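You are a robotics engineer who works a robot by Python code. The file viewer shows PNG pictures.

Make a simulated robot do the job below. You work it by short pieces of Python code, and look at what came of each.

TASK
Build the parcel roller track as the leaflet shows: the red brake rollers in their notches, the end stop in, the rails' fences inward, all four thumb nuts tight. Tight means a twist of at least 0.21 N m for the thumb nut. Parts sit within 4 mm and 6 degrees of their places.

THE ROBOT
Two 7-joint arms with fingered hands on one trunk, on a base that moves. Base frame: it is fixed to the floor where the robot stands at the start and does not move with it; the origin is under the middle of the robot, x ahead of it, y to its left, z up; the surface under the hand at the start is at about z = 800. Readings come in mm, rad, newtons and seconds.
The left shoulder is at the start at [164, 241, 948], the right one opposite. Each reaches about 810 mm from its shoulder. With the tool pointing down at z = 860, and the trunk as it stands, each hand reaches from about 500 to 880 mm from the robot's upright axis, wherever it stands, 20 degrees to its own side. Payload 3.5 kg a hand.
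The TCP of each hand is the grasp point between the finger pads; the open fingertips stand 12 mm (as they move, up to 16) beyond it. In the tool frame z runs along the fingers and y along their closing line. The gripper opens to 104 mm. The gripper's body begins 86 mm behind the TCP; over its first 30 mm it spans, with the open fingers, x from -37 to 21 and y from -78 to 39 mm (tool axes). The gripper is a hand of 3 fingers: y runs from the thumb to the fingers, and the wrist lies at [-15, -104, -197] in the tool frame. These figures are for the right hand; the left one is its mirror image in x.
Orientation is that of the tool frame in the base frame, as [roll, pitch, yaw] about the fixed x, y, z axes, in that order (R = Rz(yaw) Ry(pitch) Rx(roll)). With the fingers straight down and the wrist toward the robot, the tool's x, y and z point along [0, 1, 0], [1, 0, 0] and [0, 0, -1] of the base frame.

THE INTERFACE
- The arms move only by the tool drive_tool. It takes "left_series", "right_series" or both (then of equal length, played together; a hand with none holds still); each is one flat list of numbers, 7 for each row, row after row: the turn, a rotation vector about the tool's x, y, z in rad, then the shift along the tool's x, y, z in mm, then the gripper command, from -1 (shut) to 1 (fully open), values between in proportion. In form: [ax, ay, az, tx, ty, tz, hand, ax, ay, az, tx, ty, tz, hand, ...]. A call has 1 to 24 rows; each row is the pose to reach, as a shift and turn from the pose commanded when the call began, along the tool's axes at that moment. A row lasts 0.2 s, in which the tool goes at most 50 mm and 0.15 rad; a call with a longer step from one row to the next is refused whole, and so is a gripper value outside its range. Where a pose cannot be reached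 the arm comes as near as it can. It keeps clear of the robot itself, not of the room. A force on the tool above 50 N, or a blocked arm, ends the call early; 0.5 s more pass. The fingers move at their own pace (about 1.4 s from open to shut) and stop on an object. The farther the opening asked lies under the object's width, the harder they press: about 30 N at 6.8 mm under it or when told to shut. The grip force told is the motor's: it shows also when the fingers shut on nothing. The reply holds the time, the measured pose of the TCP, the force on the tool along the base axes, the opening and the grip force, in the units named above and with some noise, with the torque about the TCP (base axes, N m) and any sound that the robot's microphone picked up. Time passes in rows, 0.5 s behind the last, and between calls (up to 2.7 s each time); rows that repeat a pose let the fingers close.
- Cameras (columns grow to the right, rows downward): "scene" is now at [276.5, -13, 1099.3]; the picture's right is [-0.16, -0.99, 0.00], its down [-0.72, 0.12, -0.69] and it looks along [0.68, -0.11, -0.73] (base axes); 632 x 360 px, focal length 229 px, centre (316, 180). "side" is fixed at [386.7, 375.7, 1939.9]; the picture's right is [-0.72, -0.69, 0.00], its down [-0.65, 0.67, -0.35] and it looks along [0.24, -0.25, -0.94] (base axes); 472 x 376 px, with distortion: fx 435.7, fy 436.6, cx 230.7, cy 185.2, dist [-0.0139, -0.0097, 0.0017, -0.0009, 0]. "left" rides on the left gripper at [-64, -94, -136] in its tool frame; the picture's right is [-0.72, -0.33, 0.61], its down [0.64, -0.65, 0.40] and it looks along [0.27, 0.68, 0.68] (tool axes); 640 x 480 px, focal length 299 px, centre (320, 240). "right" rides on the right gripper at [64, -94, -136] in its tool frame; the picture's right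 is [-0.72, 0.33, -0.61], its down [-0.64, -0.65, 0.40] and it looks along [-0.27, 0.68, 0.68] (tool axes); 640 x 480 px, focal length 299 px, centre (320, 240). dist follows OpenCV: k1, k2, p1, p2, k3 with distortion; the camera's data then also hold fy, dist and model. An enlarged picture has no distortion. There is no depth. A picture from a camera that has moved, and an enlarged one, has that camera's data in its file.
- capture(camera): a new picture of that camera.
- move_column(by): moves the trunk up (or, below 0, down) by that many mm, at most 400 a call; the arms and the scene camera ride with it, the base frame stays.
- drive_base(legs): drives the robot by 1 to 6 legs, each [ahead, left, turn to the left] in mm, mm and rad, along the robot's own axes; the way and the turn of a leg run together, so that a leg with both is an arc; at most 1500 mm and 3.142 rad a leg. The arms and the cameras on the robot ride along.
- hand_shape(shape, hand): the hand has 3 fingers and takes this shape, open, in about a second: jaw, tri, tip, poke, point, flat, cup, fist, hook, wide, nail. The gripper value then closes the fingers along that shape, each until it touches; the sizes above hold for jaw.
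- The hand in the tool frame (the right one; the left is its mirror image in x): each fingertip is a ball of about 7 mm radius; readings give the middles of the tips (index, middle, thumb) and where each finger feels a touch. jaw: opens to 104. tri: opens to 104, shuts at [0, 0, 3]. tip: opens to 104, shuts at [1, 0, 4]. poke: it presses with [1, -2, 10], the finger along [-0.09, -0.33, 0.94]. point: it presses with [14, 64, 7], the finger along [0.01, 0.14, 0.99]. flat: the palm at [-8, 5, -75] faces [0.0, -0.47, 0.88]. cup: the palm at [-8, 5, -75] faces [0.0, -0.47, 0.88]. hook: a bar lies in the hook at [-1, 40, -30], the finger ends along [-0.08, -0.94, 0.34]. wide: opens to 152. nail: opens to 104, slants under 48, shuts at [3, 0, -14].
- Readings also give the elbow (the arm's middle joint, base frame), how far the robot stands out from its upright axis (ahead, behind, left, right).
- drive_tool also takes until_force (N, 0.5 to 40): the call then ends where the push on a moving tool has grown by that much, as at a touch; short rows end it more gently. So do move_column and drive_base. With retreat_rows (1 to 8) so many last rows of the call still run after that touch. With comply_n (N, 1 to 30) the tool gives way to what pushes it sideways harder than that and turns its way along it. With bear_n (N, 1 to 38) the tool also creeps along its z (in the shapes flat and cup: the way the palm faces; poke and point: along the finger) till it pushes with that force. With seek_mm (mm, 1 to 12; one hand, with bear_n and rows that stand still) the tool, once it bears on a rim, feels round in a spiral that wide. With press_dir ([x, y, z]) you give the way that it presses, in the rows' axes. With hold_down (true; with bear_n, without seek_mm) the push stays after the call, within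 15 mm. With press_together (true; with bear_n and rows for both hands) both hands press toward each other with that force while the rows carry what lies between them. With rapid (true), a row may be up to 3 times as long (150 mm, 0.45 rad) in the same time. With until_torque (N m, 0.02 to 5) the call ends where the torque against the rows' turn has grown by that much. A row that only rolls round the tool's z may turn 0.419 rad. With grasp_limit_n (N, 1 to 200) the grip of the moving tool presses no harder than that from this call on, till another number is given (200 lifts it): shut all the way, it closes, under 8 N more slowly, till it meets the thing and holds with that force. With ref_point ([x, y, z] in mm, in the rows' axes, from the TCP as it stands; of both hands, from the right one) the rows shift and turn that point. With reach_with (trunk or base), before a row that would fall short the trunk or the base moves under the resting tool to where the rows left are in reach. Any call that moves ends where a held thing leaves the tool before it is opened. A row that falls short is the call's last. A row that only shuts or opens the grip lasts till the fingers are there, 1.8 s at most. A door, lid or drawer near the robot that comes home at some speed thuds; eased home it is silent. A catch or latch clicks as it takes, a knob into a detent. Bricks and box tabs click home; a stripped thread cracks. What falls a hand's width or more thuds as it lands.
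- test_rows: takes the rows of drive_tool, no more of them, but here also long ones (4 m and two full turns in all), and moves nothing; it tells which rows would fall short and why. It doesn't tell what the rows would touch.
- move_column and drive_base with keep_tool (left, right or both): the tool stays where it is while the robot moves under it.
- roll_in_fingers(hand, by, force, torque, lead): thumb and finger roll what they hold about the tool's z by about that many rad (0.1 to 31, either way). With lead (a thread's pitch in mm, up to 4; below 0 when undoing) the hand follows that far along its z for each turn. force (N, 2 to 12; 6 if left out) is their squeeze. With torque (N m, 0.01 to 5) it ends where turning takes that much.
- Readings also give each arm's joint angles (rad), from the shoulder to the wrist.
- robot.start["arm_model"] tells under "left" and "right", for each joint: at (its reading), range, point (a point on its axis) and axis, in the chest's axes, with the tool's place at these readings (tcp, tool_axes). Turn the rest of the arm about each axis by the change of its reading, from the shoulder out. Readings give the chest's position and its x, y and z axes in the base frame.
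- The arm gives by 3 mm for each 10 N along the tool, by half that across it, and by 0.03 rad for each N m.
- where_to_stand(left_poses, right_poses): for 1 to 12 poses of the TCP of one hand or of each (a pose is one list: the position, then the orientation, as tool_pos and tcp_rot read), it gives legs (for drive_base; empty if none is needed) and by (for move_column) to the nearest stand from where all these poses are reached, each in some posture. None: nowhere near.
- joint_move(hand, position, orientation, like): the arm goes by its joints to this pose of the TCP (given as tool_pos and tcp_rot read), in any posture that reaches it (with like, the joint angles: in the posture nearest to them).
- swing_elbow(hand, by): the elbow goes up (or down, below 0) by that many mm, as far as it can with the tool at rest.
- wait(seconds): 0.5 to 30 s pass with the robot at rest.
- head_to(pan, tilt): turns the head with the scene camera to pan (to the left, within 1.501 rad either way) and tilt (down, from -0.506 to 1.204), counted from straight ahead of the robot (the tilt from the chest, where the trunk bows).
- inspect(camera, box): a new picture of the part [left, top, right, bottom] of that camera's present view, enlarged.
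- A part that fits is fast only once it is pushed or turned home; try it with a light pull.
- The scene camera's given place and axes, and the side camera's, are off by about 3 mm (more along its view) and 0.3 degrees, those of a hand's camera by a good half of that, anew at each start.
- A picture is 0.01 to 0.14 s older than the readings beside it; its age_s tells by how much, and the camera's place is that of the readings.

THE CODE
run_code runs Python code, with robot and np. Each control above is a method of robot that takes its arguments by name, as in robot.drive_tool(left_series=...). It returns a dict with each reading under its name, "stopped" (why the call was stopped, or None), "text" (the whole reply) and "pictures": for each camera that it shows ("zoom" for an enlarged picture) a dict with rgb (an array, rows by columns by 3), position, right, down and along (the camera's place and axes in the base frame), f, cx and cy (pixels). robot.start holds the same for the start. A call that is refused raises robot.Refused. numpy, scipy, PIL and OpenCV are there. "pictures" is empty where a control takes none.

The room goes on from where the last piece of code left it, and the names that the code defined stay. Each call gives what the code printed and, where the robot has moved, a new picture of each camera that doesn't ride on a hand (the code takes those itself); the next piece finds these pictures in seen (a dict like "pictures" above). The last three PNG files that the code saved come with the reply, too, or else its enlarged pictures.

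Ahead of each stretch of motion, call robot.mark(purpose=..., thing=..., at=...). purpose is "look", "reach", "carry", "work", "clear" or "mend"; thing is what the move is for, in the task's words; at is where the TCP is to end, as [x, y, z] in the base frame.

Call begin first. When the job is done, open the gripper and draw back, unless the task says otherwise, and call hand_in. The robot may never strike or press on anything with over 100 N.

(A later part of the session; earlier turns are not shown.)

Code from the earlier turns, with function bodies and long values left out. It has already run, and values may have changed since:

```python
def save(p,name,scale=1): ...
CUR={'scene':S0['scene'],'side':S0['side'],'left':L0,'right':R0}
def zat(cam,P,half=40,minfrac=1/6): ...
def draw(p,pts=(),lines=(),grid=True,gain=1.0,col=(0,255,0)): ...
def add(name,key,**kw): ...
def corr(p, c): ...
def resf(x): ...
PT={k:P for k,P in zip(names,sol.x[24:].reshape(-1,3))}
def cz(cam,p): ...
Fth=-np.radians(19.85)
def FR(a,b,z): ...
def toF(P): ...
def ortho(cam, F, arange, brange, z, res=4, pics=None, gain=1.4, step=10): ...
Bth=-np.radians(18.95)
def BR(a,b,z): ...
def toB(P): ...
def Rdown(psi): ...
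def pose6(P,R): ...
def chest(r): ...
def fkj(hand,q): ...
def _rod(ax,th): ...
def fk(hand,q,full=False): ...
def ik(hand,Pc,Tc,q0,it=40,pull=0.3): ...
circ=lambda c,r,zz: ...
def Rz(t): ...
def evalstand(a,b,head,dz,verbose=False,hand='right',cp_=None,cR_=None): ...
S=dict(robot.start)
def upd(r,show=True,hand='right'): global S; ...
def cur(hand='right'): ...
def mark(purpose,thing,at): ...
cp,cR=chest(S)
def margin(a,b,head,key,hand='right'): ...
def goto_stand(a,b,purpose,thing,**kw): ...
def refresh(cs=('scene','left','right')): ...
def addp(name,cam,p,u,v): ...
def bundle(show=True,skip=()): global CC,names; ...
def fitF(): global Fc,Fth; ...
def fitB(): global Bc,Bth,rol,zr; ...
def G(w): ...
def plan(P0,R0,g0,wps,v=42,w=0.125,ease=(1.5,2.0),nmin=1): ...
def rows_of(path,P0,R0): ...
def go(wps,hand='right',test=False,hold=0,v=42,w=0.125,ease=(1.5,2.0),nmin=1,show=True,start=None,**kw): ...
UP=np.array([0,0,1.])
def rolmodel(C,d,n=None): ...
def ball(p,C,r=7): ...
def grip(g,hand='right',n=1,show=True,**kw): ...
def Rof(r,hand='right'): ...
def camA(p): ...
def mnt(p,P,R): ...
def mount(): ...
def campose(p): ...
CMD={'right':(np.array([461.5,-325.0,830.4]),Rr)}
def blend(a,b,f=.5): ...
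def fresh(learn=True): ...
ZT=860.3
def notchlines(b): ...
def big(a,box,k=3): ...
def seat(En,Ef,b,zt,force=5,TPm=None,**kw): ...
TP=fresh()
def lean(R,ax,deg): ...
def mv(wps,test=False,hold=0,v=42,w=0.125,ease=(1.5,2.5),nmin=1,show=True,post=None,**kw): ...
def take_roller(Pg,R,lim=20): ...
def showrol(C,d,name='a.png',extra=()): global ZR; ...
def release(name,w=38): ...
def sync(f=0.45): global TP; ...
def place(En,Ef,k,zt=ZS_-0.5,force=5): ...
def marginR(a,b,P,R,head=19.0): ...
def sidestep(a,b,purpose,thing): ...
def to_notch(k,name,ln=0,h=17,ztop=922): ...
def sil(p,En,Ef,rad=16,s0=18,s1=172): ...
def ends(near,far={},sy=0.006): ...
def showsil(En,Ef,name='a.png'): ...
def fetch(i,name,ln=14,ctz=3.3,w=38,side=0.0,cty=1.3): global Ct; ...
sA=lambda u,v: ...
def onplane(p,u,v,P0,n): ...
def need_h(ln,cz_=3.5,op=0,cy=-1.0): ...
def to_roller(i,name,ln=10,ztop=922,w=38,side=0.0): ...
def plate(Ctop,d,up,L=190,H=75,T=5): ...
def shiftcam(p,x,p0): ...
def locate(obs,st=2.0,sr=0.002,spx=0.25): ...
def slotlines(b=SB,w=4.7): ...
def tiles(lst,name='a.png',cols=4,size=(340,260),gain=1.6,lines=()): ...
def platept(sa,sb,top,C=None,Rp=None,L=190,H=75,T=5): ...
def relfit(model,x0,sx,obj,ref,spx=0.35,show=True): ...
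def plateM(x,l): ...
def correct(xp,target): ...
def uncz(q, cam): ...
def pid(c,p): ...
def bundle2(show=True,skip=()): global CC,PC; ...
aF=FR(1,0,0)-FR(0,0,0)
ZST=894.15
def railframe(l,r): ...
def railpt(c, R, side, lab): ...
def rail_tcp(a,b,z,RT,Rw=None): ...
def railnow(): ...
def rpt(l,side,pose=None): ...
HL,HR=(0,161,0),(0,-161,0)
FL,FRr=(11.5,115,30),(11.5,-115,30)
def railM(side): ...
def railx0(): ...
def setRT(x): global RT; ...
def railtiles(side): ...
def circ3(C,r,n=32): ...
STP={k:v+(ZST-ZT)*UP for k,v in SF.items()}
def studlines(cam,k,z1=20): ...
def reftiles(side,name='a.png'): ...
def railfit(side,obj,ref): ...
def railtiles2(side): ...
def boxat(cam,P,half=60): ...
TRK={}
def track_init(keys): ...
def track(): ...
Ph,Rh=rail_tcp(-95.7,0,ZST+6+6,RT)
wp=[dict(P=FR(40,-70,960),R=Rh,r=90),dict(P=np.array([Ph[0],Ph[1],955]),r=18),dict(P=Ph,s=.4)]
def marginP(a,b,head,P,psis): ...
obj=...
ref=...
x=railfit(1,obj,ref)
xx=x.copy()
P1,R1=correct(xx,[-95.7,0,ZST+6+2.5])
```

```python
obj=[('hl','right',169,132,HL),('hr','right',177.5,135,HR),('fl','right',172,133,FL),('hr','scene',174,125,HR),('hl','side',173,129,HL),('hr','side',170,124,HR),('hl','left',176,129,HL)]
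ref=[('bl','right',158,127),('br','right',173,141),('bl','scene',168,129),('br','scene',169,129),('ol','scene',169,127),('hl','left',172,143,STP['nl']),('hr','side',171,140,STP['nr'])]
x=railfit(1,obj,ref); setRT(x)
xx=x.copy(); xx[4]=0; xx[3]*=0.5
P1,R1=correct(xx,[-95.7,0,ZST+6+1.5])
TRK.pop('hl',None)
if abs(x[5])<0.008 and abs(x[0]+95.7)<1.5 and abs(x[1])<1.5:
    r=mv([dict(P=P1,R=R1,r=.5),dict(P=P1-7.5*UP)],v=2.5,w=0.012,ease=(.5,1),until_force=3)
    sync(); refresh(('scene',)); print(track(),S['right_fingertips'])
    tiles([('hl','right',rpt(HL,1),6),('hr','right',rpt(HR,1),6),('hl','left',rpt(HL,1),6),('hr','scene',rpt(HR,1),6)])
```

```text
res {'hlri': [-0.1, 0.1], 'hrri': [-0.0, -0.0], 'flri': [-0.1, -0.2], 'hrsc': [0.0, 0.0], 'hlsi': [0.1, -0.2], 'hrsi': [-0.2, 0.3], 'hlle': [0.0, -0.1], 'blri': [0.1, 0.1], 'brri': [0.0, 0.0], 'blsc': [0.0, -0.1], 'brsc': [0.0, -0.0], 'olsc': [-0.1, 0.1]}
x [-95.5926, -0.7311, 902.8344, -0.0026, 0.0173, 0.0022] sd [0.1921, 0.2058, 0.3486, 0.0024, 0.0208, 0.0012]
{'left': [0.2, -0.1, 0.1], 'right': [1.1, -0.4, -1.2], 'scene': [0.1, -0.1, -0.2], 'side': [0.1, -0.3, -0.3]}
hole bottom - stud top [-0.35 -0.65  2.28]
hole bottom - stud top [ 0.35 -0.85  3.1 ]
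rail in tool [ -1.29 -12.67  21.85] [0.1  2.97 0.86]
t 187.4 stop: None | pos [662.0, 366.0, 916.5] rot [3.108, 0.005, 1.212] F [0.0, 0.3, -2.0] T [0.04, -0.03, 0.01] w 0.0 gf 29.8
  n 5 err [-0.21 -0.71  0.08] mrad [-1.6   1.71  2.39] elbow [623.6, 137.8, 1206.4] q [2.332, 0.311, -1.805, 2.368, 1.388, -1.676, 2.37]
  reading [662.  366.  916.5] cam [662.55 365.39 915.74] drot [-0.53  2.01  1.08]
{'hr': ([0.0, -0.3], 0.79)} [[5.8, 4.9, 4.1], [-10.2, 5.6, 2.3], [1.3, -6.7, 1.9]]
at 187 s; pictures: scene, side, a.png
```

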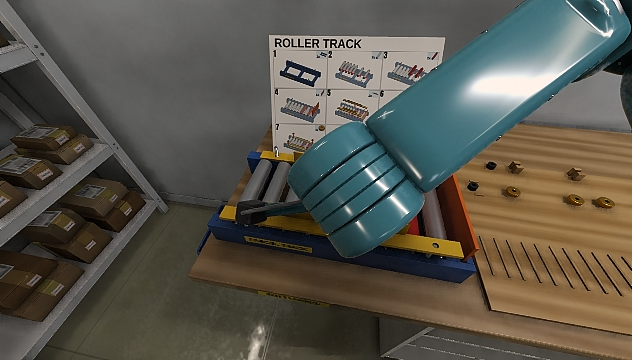

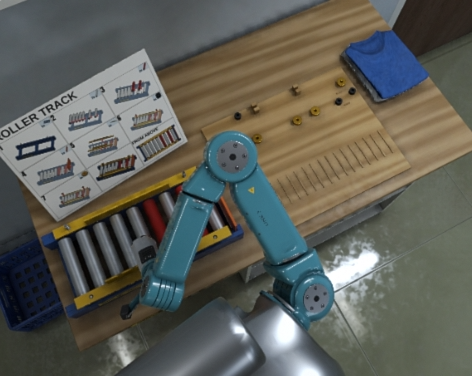

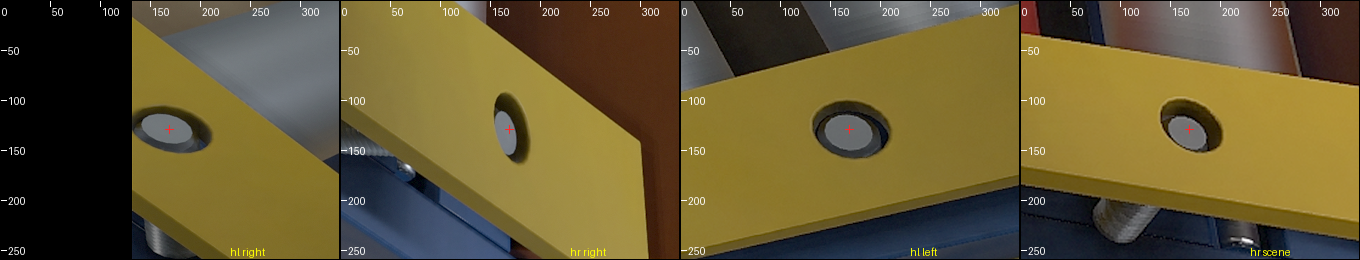

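```python
P0=CMD['right'][0]
r=mv([dict(P=P0-30*UP-0.3*aF)],v=5,ease=(.5,1),until_force=6)
sync(); refresh(('scene',)); print(toF(railnow()[0]))
tiles([('hl','right',rpt(HL,1),4),('hr','right',rpt(HR,1),4),('hl','scene',rpt(HL,1),3),('hr','scene',rpt(HR,1),3),('m','right',FR(-109,0,860),3)],cols=3,size=(440,330))
```

```text
t 189.4 stop: None | pos [661.8, 365.8, 889.2] rot [3.108, 0.005, 1.212] F [-0.3, 0.7, -1.1] T [0.0, -0.06, -0.01] w 0.0 gf 29.6
  n 7 err [-0.16 -0.55  2.91] mrad [-0.76  0.49  1.07] elbow [632.2, 142.4, 1187.6] q [2.271, 0.281, -1.866, 2.379, 1.302, -1.669, 2.428]
  reading [661.8 365.8 889.2] cam [661.83 366.39 887.89] drot [0.38 1.69 0.64]
[-95.87  -0.61 865.05]
at 189 s; pictures: scene, side, a.png
```

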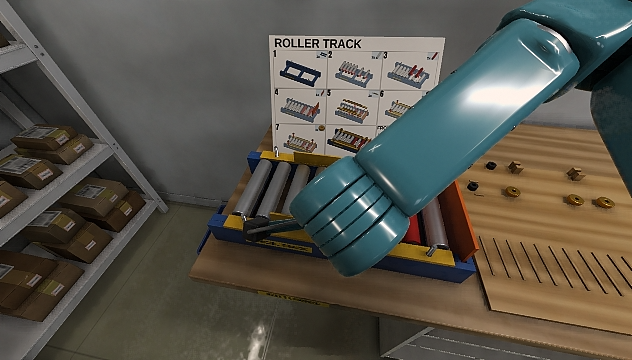

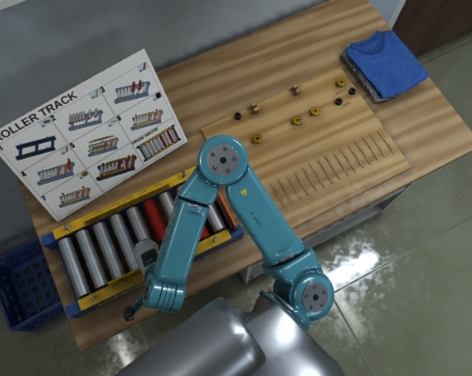

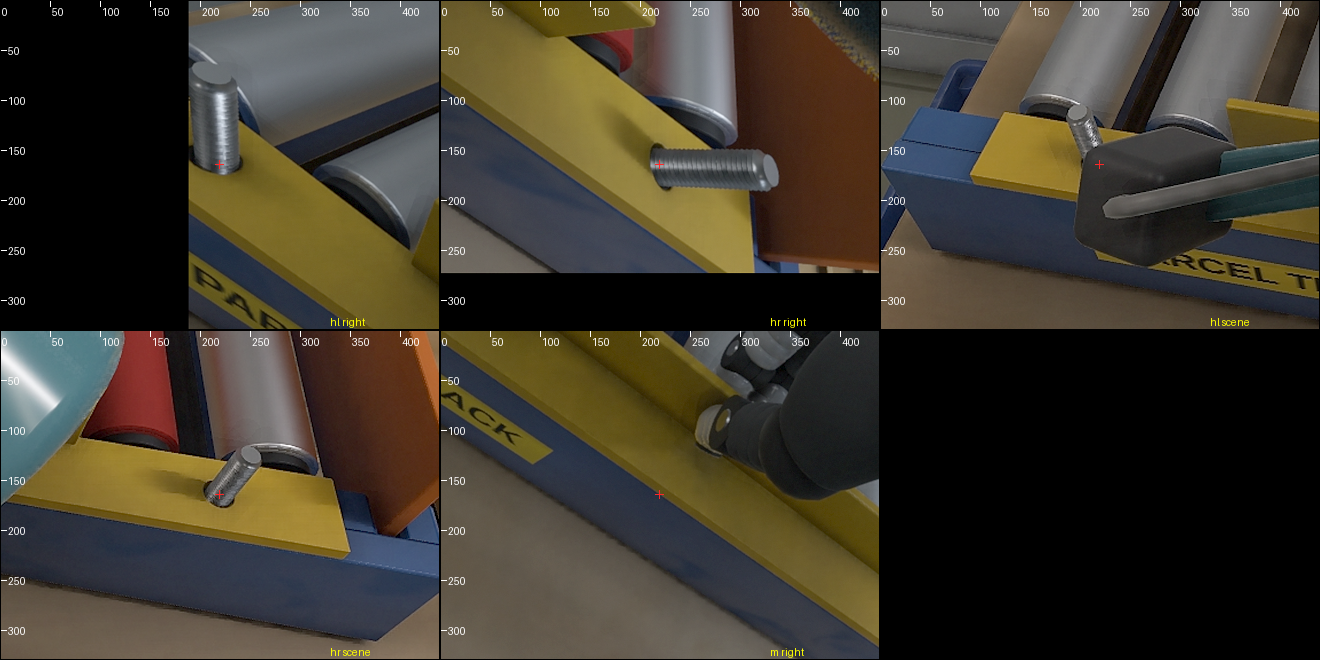

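```python
release('rail',20)
def Rpsi(deg): return Rdown(Fth+np.radians(deg))
St_=np.array([-2.3,-1.0,0.0])    # middle of a gripped ring's top face in the tool (x,y)
ZB=808.6
def ring_tcp(P,R,z): 
    T=P-R@St_; T[2]=z; return T
Rs=Rpsi(60); Pg=ring_tcp(PT['sp1'],Rs,ZB+12.7)
P0=CMD['right'][0]
mark('reach','spacer',Pg)
r=mv([dict(P=[P0[0],P0[1],945],r=25,s=.7),dict(P=FR(50,-90,958),R=Rpsi(20),g=G(32),r=80),dict(P=np.array([Pg[0],Pg[1],950]),R=Rs,r=35),dict(P=Pg+30*UP,s=.7)])
sync(); refresh(('scene',))
tiles([('sp','right',PT['sp1'],6),('sp','scene',PT['sp1'],5),('sp','side',PT['sp1'],4),('sp4','right',PT['sp4'],6)],lines=[circ3(PT['sp1'],10),circ3(PT['sp1'],4.5),circ3(PT['sp1']-12*UP,10),circ3(PT['sp4'],10)])
z=cz('scene',zat('scene',FR(0,-20,866),140)); save(draw(z,gain=1.5,grid=False),'b.png',2); save(CUR['right'],'c.png')
```

```text
t 190.7 stop: None | pos [661.4, 366.1, 886.6] rot [3.11, 0.005, 1.212] F [0.0, -0.1, -0.6] T [-0.02, -0.03, -0.02] w 20.6 gf 0.1
  tips [[6.1, 17.6, 4.1], [-11.0, 17.1, 3.5], [-0.7, -18.4, 2.7]]
t 194.4 stop: None | pos [758.8, 0.3, 850.3] rot [3.138, -0.004, 2.273] F [-0.1, -0.3, 0.5] T [0.02, 0.02, -0.04] w 32.2 gf 0.0
  n 17 err [-0.92  1.06 -1.  ] mrad [ 5.37 -0.16  1.1 ] elbow [411.5, -93.8, 1072.6] q [1.997, 1.499, -1.827, 1.66, 1.97, -0.946, -0.684]
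  reading [758.8   0.3 850.3] cam [758.33   0.51 849.26] drot [-2.37  2.66 -1.04]
at 194 s; pictures: scene, side, a.png, b.png, c.png
```

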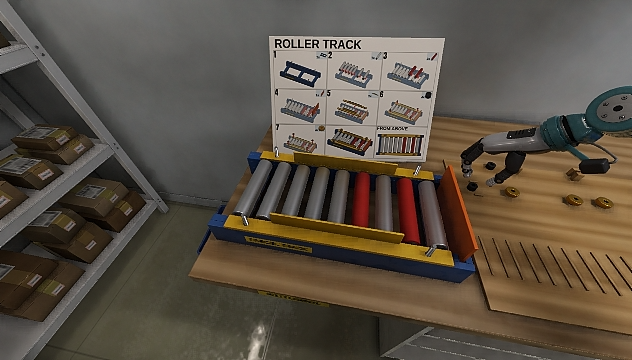

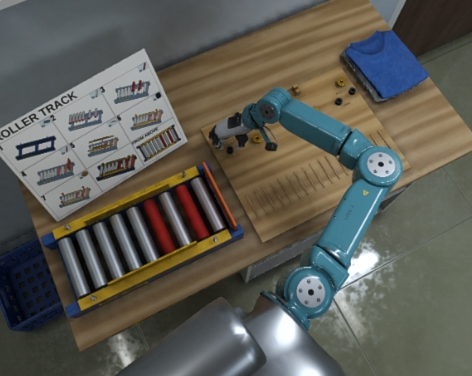

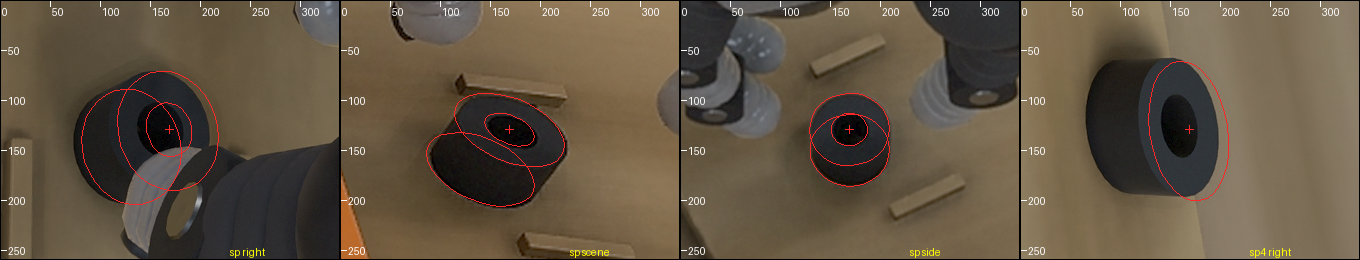

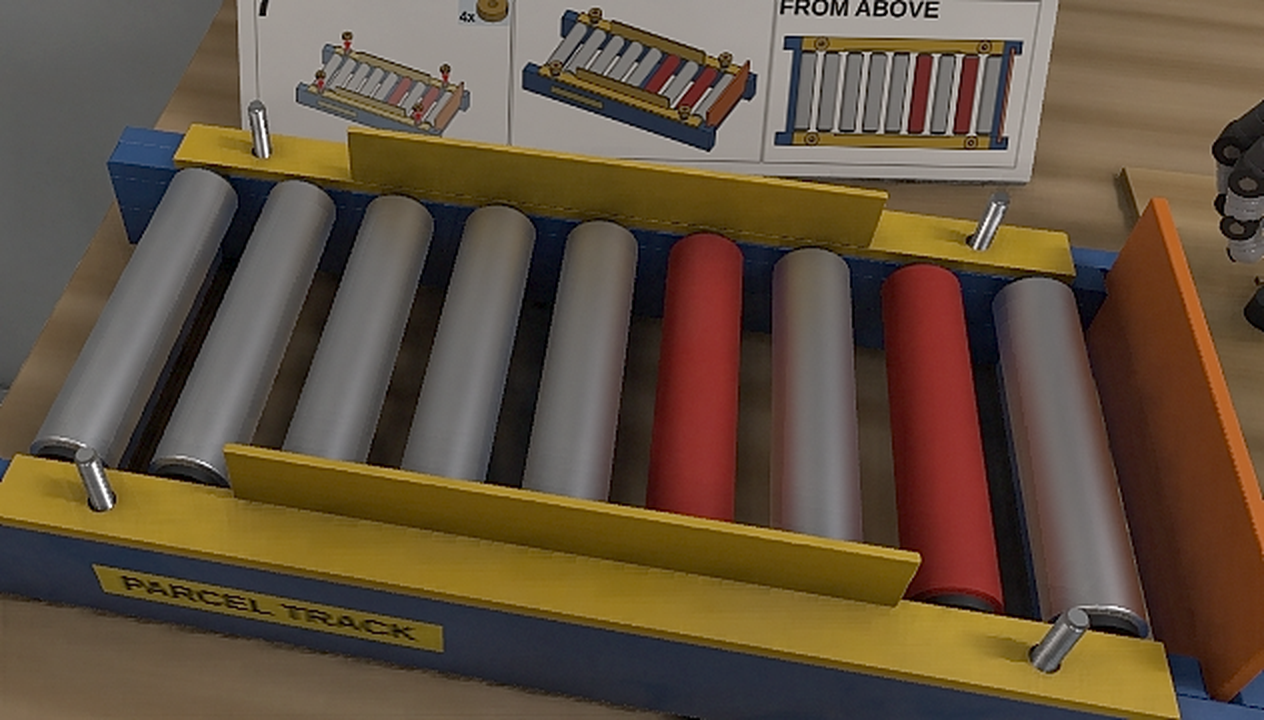

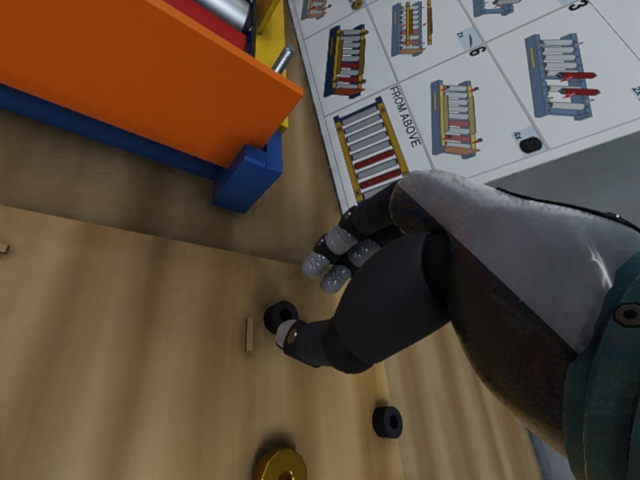

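```python
def take_ring(Pg,R,lim=12,w=None,zlow=ZB+9.5):
    T=Pg.copy(); T[2]=zlow
    r=mv([dict(P=Pg+16*UP,R=R,r=4,**({'g':G(w)} if w else {})),dict(P=T)],v=5,ease=(.5,1.5),until_force=2.5)
    P,Rr_=CMD['right']
    if r['stopped'] is not None: CMD['right']=(np.array([T[0],T[1],P[2]]),R)
    P=CMD['right'][0]
    r2=mv([dict(P=P+(0.6 if r['stopped'] else 1.0)*UP)],v=5,ease=(0,0),post=-1,grasp_limit_n=lim)
    print('  tips',S['right_fingertips'],S.get('right_touch'))
    sync(); refresh(('scene',))
take_ring(Pg,Rs)
tiles([('sp','right',PT['sp1'],7),('sp','scene',PT['sp1'],6),('sp','side',PT['sp1'],5)],lines=[circ3(PT['sp1'],10),circ3(PT['sp1'],4.5),circ3(PT['sp1']-12*UP,10)],size=(440,330),cols=3,gain=2)
print(TP[1].T@(PT['sp1']-TP[0]))
```

```text
t 196.7 stop: stopped in row 8 (right hand): the force on the tool changed by as much as was asked; the commanded pose now lies on the row's line, as far along as the tool got | pos [760.4, -0.2, 820.8] rot [3.138, -0.003, 2.273] F [-0.3, 0.5, 0.4] T [-0.01, 0.01, -0.01] w 32.7 gf 0.0
  n 8 err [0.68 0.56 2.7 ] mrad [ 4.61 -0.81  1.11] elbow [414.6, -95.9, 1066.5] q [1.925, 1.484, -1.852, 1.642, 1.991, -0.859, -0.733]
  >> stopped in row 8 (right hand): the force on the tool changed by as much as was asked; the commanded pose now lies on the row's line, as far along as the tool got
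t 197.6 stop: None | pos [760.3, -0.2, 821.0] rot [3.139, -0.002, 2.268] F [-0.3, 0.7, 0.8] T [0.01, 0.0, 0.01] w 20.6 gf 0.1
  n 2 err [ 0.58  0.56 -0.4 ] mrad [ 3.2  -0.7  -3.89] elbow [414.6, -95.9, 1066.5] q [1.925, 1.484, -1.852, 1.642, 1.991, -0.859, -0.733]
  tips [[6.7, 15.6, 4.1], [-10.9, 15.9, 3.0], [1.1, -19.2, 2.9]] [None, None, [3.6, -20.7, 12.0]]
  reading [760.3  -0.2 821. ] cam [760.83   0.08 820.07] drot [ 1.37 -0.22  1.06]
[-2.3  -1.49  0.37]
at 198 s; pictures: scene, side, a.png
```

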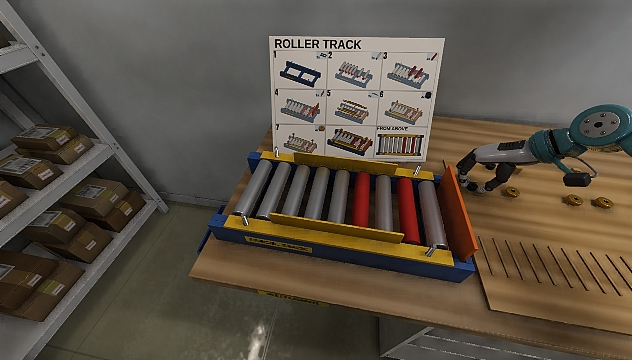

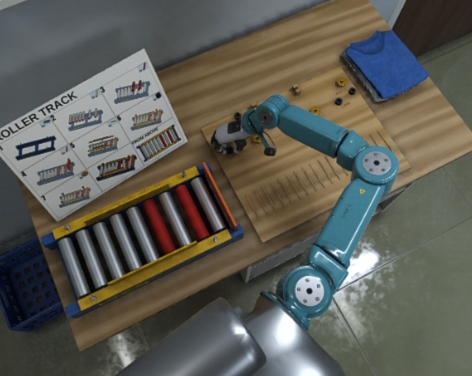

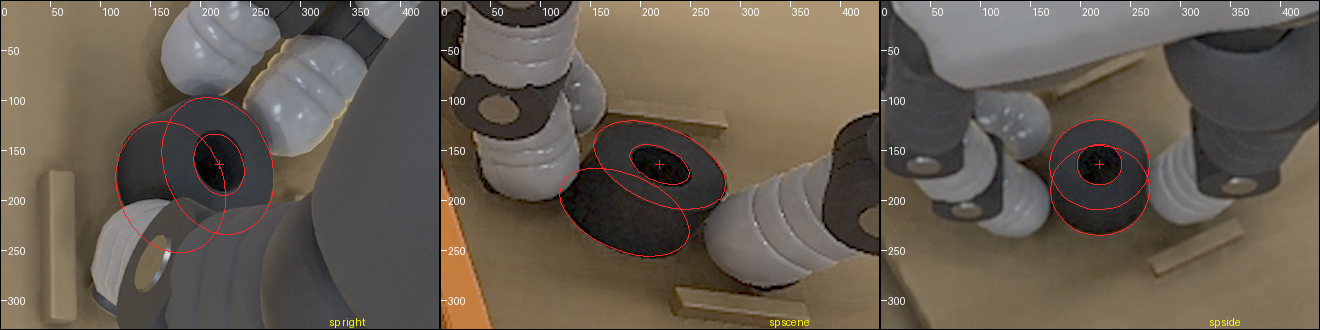

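```python
P=CMD['right'][0]
r=mv([dict(P=P+0.6*UP)],v=5,ease=(0,0),hold=2,grasp_limit_n=12)
print('  tips',S['right_fingertips'],S.get('right_touch'))
sync(); refresh(('scene',))
tiles([('sp','right',PT['sp1'],7),('sp','scene',PT['sp1'],6),('sp','side',PT['sp1'],5)],lines=[circ3(PT['sp1'],10),circ3(PT['sp1'],4.5),circ3(PT['sp1']-12*UP,10)],size=(440,330),cols=3,gain=2)
print(TP[1].T@(PT['sp1']-TP[0]))
```

```text
t 198.8 stop: None | pos [759.8, -1.3, 821.1] rot [3.139, -0.002, 2.268] F [0.1, -0.5, -0.7] T [-0.01, 0.01, 0.01] w 11.3 gf 9.5
  n 3 err [-0.3  -0.86 -0.51] mrad [ 1.45 -0.33 -2.38] elbow [414.6, -95.9, 1066.5] q [1.927, 1.484, -1.85, 1.642, 1.991, -0.86, -0.731]
  tips [[5.3, 10.7, 3.7], [-10.6, 11.5, 3.5], [0.1, -15.3, 2.8]] [[4.2, 7.0, 3.9], [-7.7, 7.4, 3.7], [0.0, -9.5, 2.5]]
  reading [759.8  -1.3 821.1] cam [760.93   0.18 820.5 ] drot [ 1.36 -0.28  1.03]
[-2.18 -1.55  0.6 ]
at 199 s; pictures: scene, side, a.png
```

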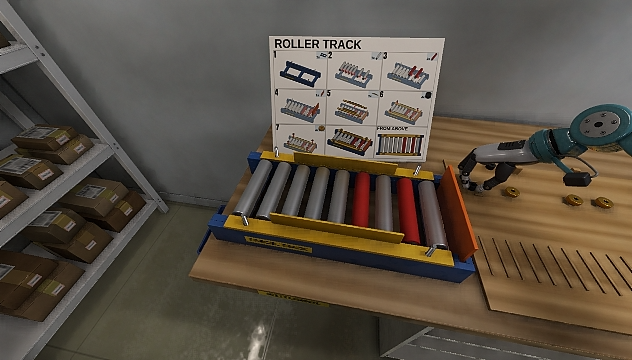

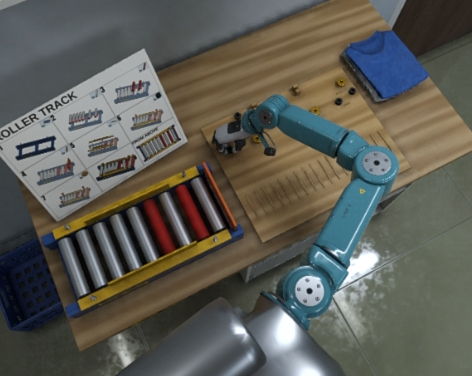

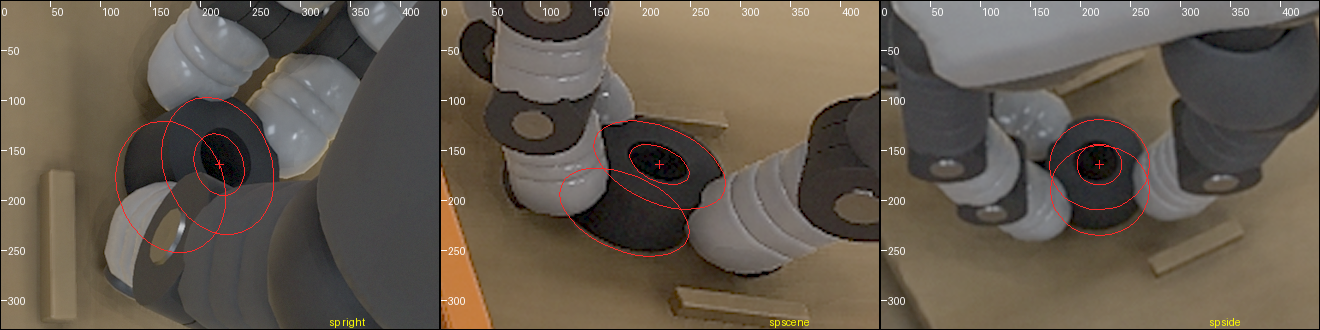

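```python
def ring_to(k,psi,h,name,via=(),hov=5):
    """h: height of the ring; RG: its top middle in the tool"""
    R=Rpsi(psi); T=STP[k]+(h+hov)*UP-R@RG; P0=CMD['right'][0]
    mark('carry',name,T)
    wp=[dict(P=[P0[0],P0[1],945],r=30,s=.7)]+[dict(v) for v in via]+[dict(P=np.array([T[0],T[1],948]),R=R,r=22),dict(P=T,s=.4)]
    r=mv(wp); print('  tips',S['right_fingertips'],S.get('right_touch'))
    sync(); refresh(('scene','left'))
def ringtiles(k,h,ro,ri=4.5,cs=('right','scene','side','left'),name='a.png',zf=ZT+6):
    P,R=TP; C=P+R@RG; foot=STP[k].copy(); foot[2]=zf
    L=[circ3(C,ro),circ3(C,ri),circ3(C-h*UP,ro)]
    lst=[('ring',c,C,7 if c=='right' else 6) for c in cs]+[('foot',c,foot,7 if c=='right' else 6) for c in cs]
    tiles(lst,name,lines=L+[circ3(foot,4),circ3(STP[k],3.1)],gain=2.0,cols=len(cs),size=(340,300))
    print('ring top - stud top',toF(C)-toF(STP[k]))
RG=np.array([-2.6,-1.2,0.4])
ring_to('fl',40,12,'spacer',via=[dict(P=FR(75,-60,950),r=60)])
ringtiles('fl',12,10)
```

```text
t 203.1 stop: None | pos [884.5, 460.5, 910.0] rot [3.141, 0.006, 1.924] F [0.3, 0.0, 0.9] T [-0.01, 0.01, 0.02] w 11.3 gf 12.0
  n 19 err [-0.96  1.57 -1.55] mrad [-5.43 -2.63  1.18] elbow [654.0, 168.3, 1132.7] q [2.047, 0.213, -1.775, 1.407, 1.279, -1.044, 0.977]
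  tips [[5.3, 10.7, 3.7], [-10.6, 11.5, 3.5], [0.1, -15.5, 3.5]] [[4.3, 7.0, 3.8], [-8.1, 8.9, 4.0], [-0.1, -9.0, 3.4]]
  reading [884.5 460.5 910. ] cam [884.11 459.85 910.66] drot [0.25 0.11 0.49]
ring top - stud top [-0.67  0.35 16.46]
at 203 s; pictures: scene, side, a.png
```

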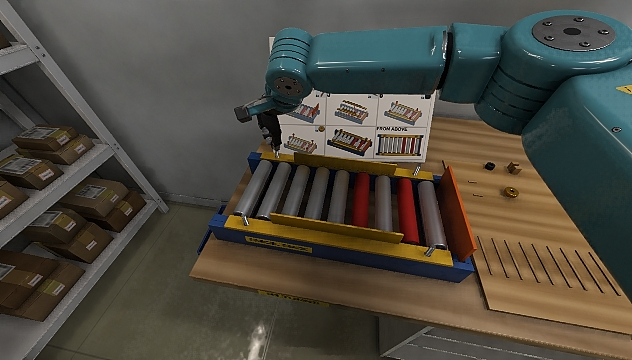

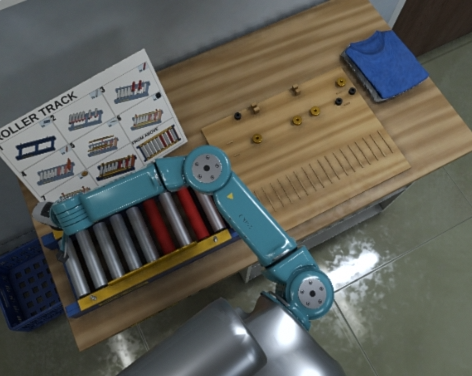

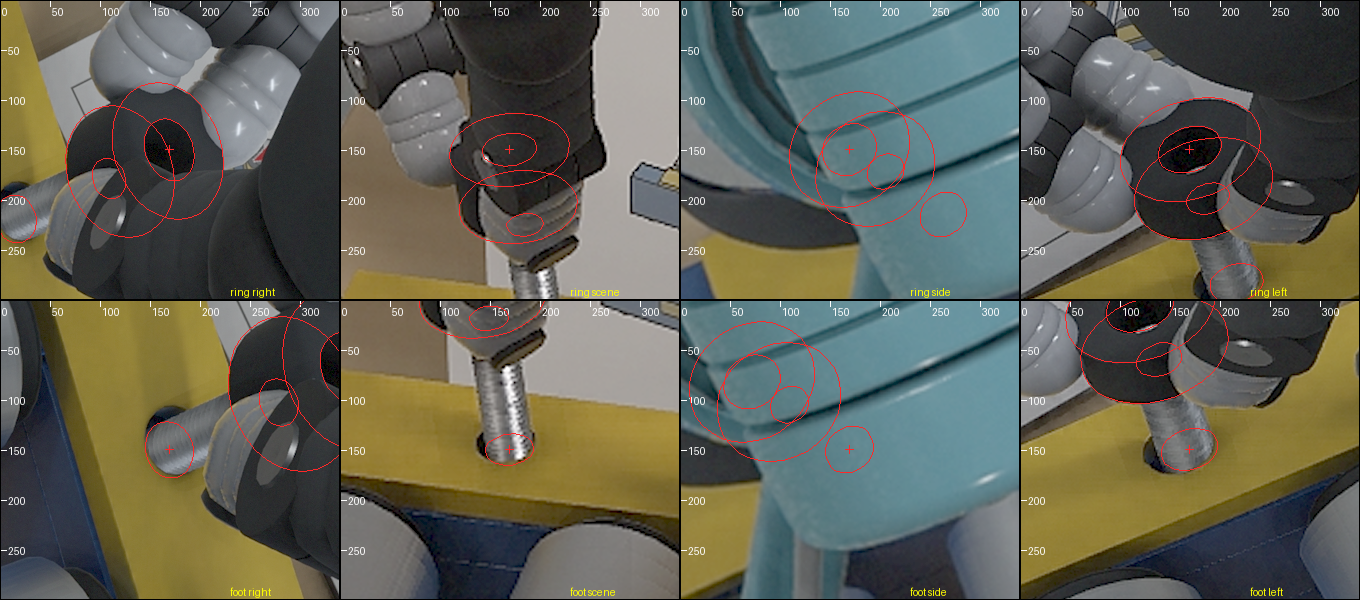

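```python
def ringfit(k,ring,foot,h=12,bot={}):
    P,R=TP; C=toF(P+R@RG)
    obj=[('ring',c,u,v,0) for c,(u,v) in ring.items()]+[('ring',c,u,v,-h) for c,(u,v) in bot.items()]
    ref=[('foot',c,u,v) for c,(u,v) in foot.items()]
    x=relfit(lambda x,l:FR(*x)+l*UP,C,np.array([1.2,1.2,1.2]),obj,ref,spx=.25)
    d=x-toF(STP[k]); print('ring top - stud top',d); return x
x=ringfit('fl',dict(right=(169,149),left=(171,150)),dict(right=(169,147),left=(165,150),scene=(167,149)))
def ring_down(k,x,h,zbot,force=3,v=3.5):
    P,R=CMD['right']; off=P-FR(*x)
    a=STP[k]+(h+1.5)*UP+off; b=a.copy(); b[2]=zbot+h+off[2]
    r=mv([dict(P=a,r=.7,s=.6),dict(P=a-5*UP,s=.6),dict(P=b)],v=v+1.5,ease=(.5,1),until_force=force)
    sync(); refresh(('scene',)); print('ring bottom at',(TP[0]-off)[2]-h,S['right_fingertips'],S.get('right_touch')); return r
r=ring_down('fl',x,12,ZT+6+0.5)
ringtiles('fl',12,10,cs=('right','scene','left'))
```

```text
res {'ringri': [-0.0, 0.1], 'ringle': [-0.1, -0.0], 'footri': [0.0, -0.1], 'footle': [0.1, 0.0], 'footsc': [0.0, 0.0]}
x [94.4842, 160.7116, 910.8709] sd [0.751, 0.2358, 0.969]
{'left': [-0.2, -0.2, 0.1], 'right': [0.0, -0.5, -0.5], 'scene': [-0.0, -0.3, -0.1]}
ring top - stud top [-1.22 -0.19 16.72]
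t 205.3 stop: None | pos [885.1, 458.4, 879.8] rot [3.141, 0.006, 1.925] F [-1.7, -0.5, 0.2] T [-0.02, -0.01, -0.02] w 11.1 gf 12.6
  n 9 err [-1.05 -0.86  0.87] mrad [-3.04 -1.47  1.54] elbow [654.0, 165.6, 1121.6] q [2.016, 0.206, -1.822, 1.41, 1.237, -0.991, 1.018]
  reading [885.1 458.4 879.8] cam [884.79 459.52 880.03] drot [ 0.22 -0.65  1.9 ]
ring bottom at 867.244049843091 [[6.2, 7.9, 3.0], [-11.2, 11.9, 2.7], [1.0, -14.2, 3.1]] [[3.5, 7.0, 4.7], [-8.6, 7.5, 2.1], [-0.1, -8.6, 3.5]]
ring top - stud top [  0.08   0.23 -15.17]
at 205 s; pictures: scene, side, a.png
```

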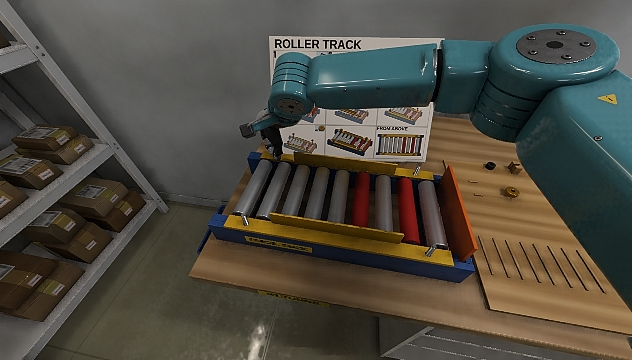

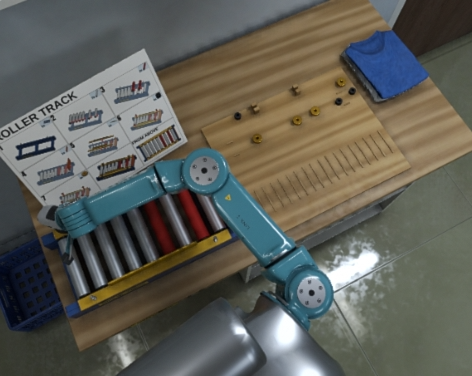

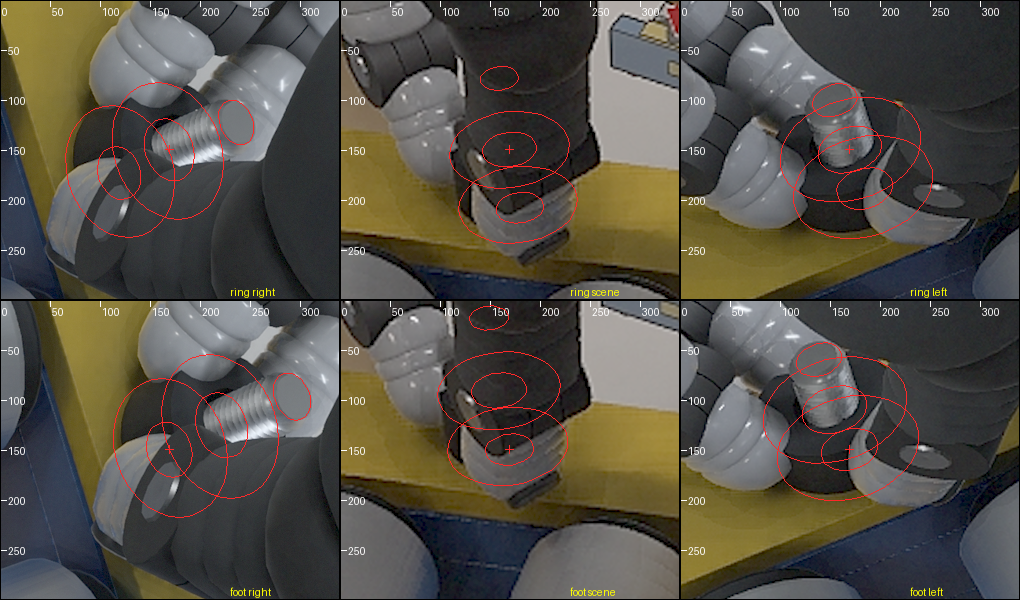

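```python
def to_ring(key,psi,name,via=(),w=32,zg=12.7,ztop=945):
    R=Rpsi(psi); Pg=ring_tcp(PT[key],R,ZB+zg); P0=CMD['right'][0]
    mark('reach',name,Pg)
    wp=[dict(P=[P0[0],P0[1],ztop],r=25,s=.7)] if P0[2]<ztop-8 else []
    r=mv(wp+[dict(v) for v in via]+[dict(P=np.array([Pg[0],Pg[1],935]),R=R,g=G(w),r=45),dict(P=Pg+28*UP,s=.7)])
    sync(); refresh(('scene',))
    return Pg,R
def take_ring(Pg,R,lim=12,w=None,zlow=ZB+9.5,up=1.3):
    T=Pg.copy(); T[2]=zlow
    r=mv([dict(P=Pg+16*UP,R=R,r=4,**({'g':G(w)} if w else {})),dict(P=T)],v=5,ease=(.5,1.5),until_force=2.5)
    P,Rr_=CMD['right']
    if r['stopped'] is not None: CMD['right']=(np.array([T[0],T[1],P[2]]),R)
    P=CMD['right'][0]
    r2=mv([dict(P=P+up*UP)],v=5,ease=(0,0),post=-1,grasp_limit_n=lim)
    if S['right_finger_force']<0.6*lim: grip(-1,n=2)
    print('  tips',S['right_fingertips'],S.get('right_touch'))
    sync(); refresh(('scene',))
def ringcheck(key,ro,h,cs=('right','scene','side')):
    C=PT[key]
    tiles([('sp',c,C,7 if c=='right' else 5) for c in cs],lines=[circ3(C,ro),circ3(C,4.5),circ3(C-h*UP,ro)],size=(440,330),cols=3,gain=2)
    print(TP[1].T@(C-TP[0]))
release('spacer',28)
Pg,Rs=to_ring('sp4',35,'spacer',via=[dict(P=FR(80,-200,950),r=90)])
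ringcheck('sp4',10,12)
```

```text
t 206.9 stop: None | pos [884.3, 457.7, 879.4] rot [3.141, 0.006, 1.924] F [0.1, -0.7, -0.8] T [0.02, -0.05, 0.02] w 28.9 gf 0.1
  tips [[6.0, 20.8, 3.8], [-11.4, 20.1, 3.6], [-0.3, -21.8, 2.7]]
t 211.4 stop: None | pos [821.6, -94.8, 847.3] rot [-3.141, -0.004, 1.838] F [-0.8, 0.2, -0.4] T [-0.02, 0.01, -0.01] w 31.8 gf 0.0
  n 21 err [ 1.07  0.93 -2.  ] mrad [3.7  1.62 2.44] elbow [449.7, -84.9, 1076.7] q [1.895, 1.361, -1.765, 1.281, 1.901, -0.86, -0.468]
  reading [821.6 -94.8 847.3] cam [819.41 -94.19 845.73] drot [1.15 0.45 1.39]
[-2.9  -1.13 27.52]
at 211 s; pictures: scene, side, a.png
```

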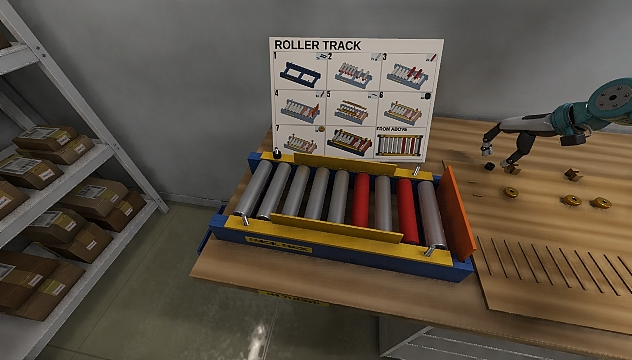

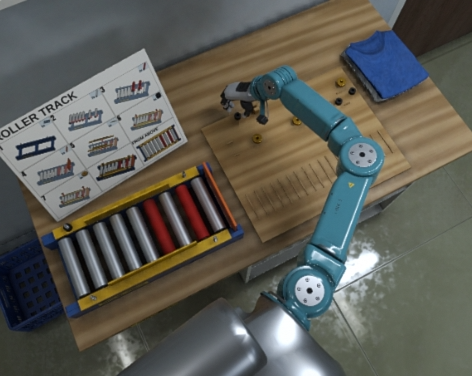

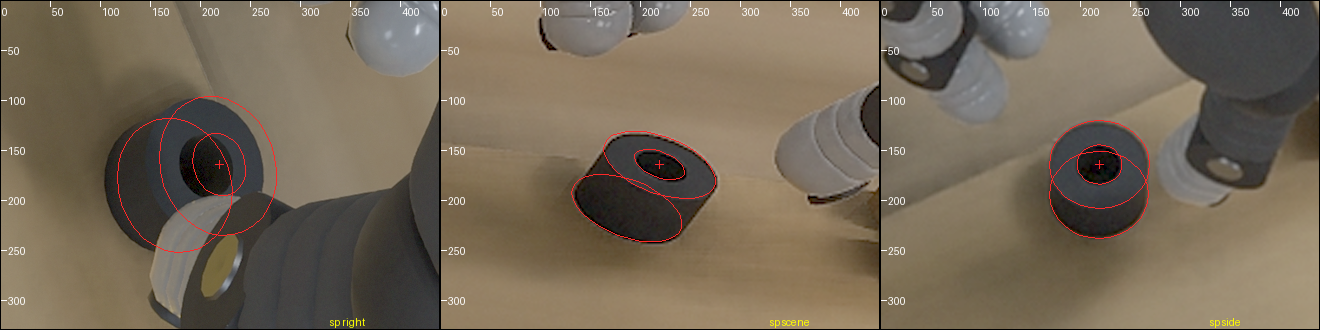

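```python
take_ring(Pg,Rs)
T=S.get('right_touch')
if T is not None and all(t is not None for t in T) and 8<S['right_grip_width']<15:
    RG=TP[1].T@(PT['sp4']-TP[0]); print(RG); RG[:2]=(RG[:2]+[-2.6,-1.2])/2
    ring_to('nl',45,12,'spacer',via=[dict(P=FR(60,-130,950),r=80)])
    ringtiles('nl',12,10)
else: ringcheck('sp4',10,12)
```

```text
t 213.5 stop: stopped in row 7 (right hand): the force on the tool changed by as much as was asked; the commanded pose now lies on the row's line, as far along as the tool got | pos [821.4, -96.4, 818.7] rot [-3.141, -0.004, 1.838] F [0.1, 0.2, 0.9] T [0.04, 0.01, 0.03] w 32.1 gf 0.1
  n 7 err [ 0.87 -0.67  0.6 ] mrad [3.7  1.62 2.44] elbow [454.3, -85.4, 1068.6] q [1.822, 1.346, -1.765, 1.257, 1.939, -0.794, -0.511]
  >> stopped in row 7 (right hand): the force on the tool changed by as much as was asked; the commanded pose now lies on the row's line, as far along as the tool got
t 214.9 stop: None | pos [819.9, -97.0, 821.0] rot [-3.141, -0.004, 1.838] F [-0.6, 0.0, -0.5] T [-0.01, 0.01, 0.02] w 13.8 gf 8.1
  n 2 err [-0.63 -1.27  1.  ] mrad [3.7  1.62 2.44] elbow [454.3, -85.4, 1068.6] q [1.824, 1.347, -1.765, 1.258, 1.937, -0.798, -0.508]
  tips [[5.8, 12.5, 4.5], [-11.3, 13.6, 3.8], [-0.7, -15.2, 4.0]] [[4.6, 9.4, 4.0], [-6.3, 8.8, 4.2], [-0.8, -8.7, 2.6]]
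  reading [819.9 -97.  821. ] cam [820.24 -95.94 819.95] drot [-2.8  -0.33  2.14]
[-2.03 -0.72 -0.31]
t 220.1 stop: None | pos [706.5, 525.6, 911.6] rot [3.139, 0.002, 2.011] F [0.2, 0.5, 0.1] T [-0.01, -0.02, -0.01] w 12.7 gf 11.6
  n 23 err [1.44 2.09 0.76] mrad [-0.71 -3.2   0.91] elbow [652.9, 190.1, 1147.6] q [2.094, 0.136, -1.677, 1.967, 1.133, -1.318, 1.503]
  tips [[6.4, 12.3, 4.2], [-10.9, 14.5, 3.8], [-0.7, -12.7, 2.2]] [[3.3, 9.5, 4.4], [-8.4, 10.4, 4.2], [-1.0, -7.9, 2.9]]
  reading [706.5 525.6 911.6] cam [705.26 523.69 911.02] drot [-1.25  1.01 -1.96]
ring top - stud top [ 0.17  0.61 17.21]
at 220 s; pictures: scene, side, a.png
```

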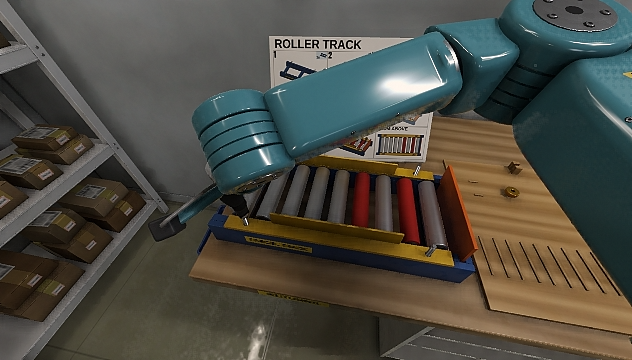

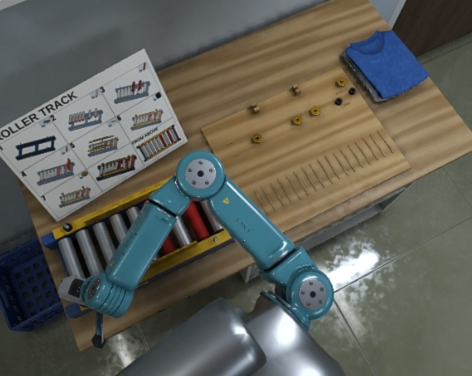

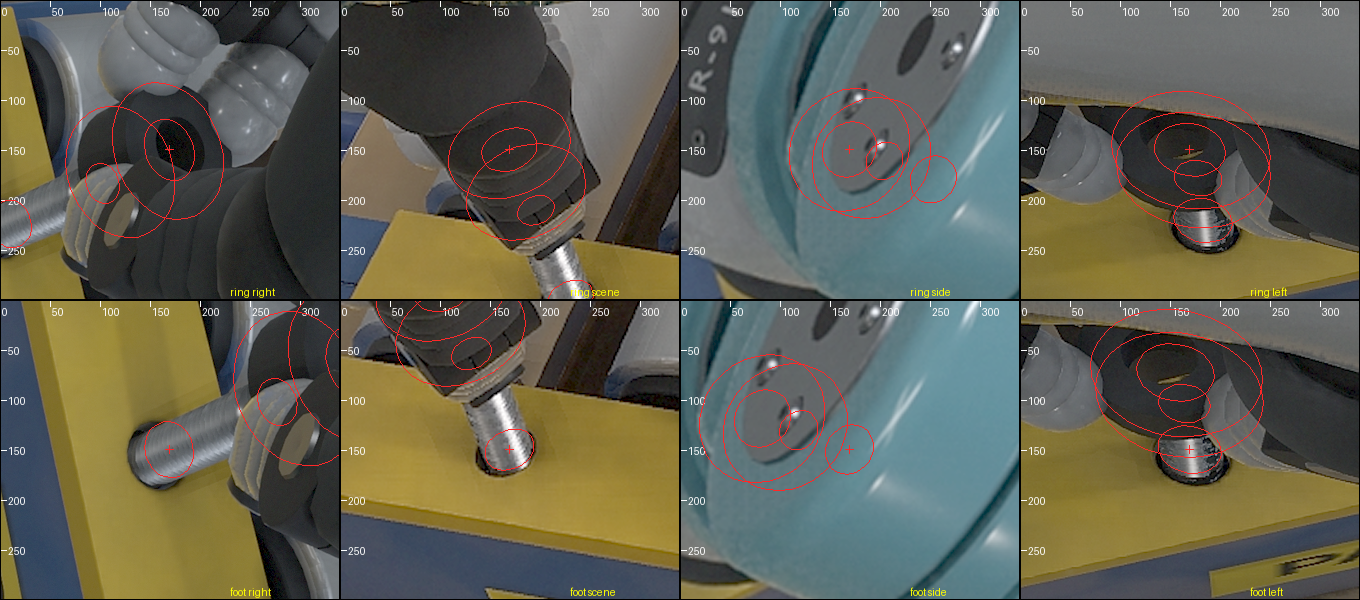

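```python
C=TP[0]+TP[1]@RG; foot=STP['nl'].copy(); foot[2]=ZT+6
tiles([('ring','right',C,11),('ring','left',C,11),('foot','right',foot,11),('foot','left',foot,11)],gain=2.8,cols=2,size=(560,440),lines=[circ3(foot,4)])
```

```text
at 220 s; pictures: a.png
```

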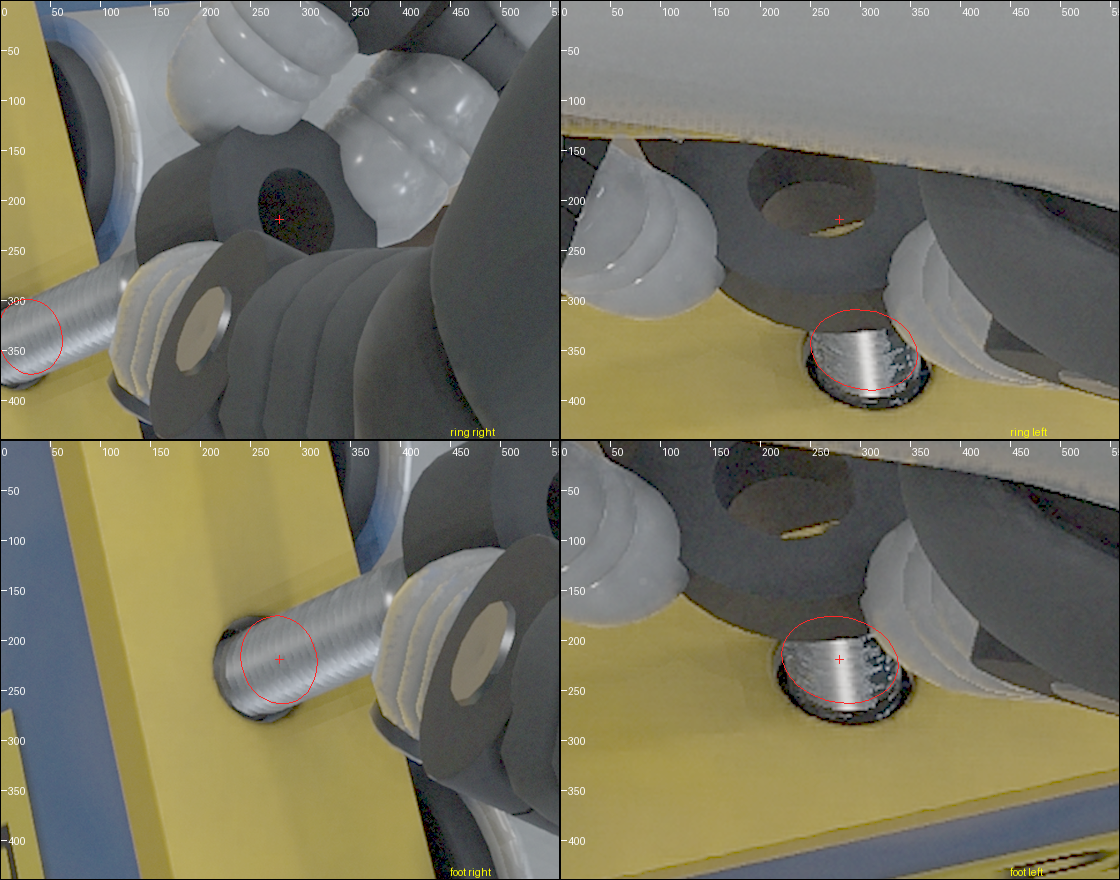

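```python
x=ringfit('nl',dict(right=(296,214),left=(252,188)),dict(right=(266,227),left=(280,221)))
RG=TP[1].T@(FR(*x)-TP[0]); print(RG)
```

```text
res {'ringri': [-0.0, -0.0], 'ringle': [0.0, 0.0], 'footri': [0.0, 0.0], 'footle': [-0.0, -0.0]}
x [-92.242, 162.1111, 911.8042] sd [0.3798, 0.1977, 0.8105]
{'left': [0.0, -0.1, -0.0], 'right': [1.2, -0.1, 0.4]}
ring top - stud top [ 3.46  1.21 17.65]
[-4.21  1.79 -0.74]
at 220 s; pictures: none, as the robot has not moved
```

```python
def ring_down(k,x,h,zbot,force=3,v=3.5):
    P,R=CMD['right']; off=P-FR(*x)
    a=STP[k]+(h+2.5)*UP+off; b=a.copy(); b[2]=zbot+h+off[2]
    r=mv([dict(P=a,r=.5,s=.4),dict(P=a-6*UP,s=.5),dict(P=b)],v=v+1.5,ease=(.5,1),until_force=force)
    sync(); refresh(('scene',)); print('ring bottom at',(TP[0]-off)[2]-h,S['right_fingertips'],S.get('right_touch')); return r
r=ring_down('nl',x,12,ZT+6)
ringtiles('nl',12,10,cs=('right','scene','left'))
```

```text
t 222.7 stop: None | pos [702.0, 523.2, 878.1] rot [3.139, 0.002, 2.011] F [0.0, -0.2, 1.9] T [0.01, 0.01, 0.01] w 12.6 gf 12.0
  n 11 err [ 0.24 -0.85  0.55] mrad [-0.11 -1.98  0.94] elbow [656.4, 195.6, 1130.4] q [2.032, 0.124, -1.731, 1.988, 1.038, -1.307, 1.557]
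  reading [702.  523.2 878.1] cam [701.75 522.93 879.36] drot [-1.64 -0.92 -1.34]
ring bottom at 866.8303618197889 [[5.7, 10.3, 3.5], [-10.8, 13.6, 3.7], [0.3, -12.4, 2.8]] [[3.5, 9.1, 3.1], [-7.9, 10.4, 4.0], [-0.8, -8.1, 2.9]]
ring top - stud top [  0.2   -0.4  -15.31]
at 223 s; pictures: scene, side, a.png
```

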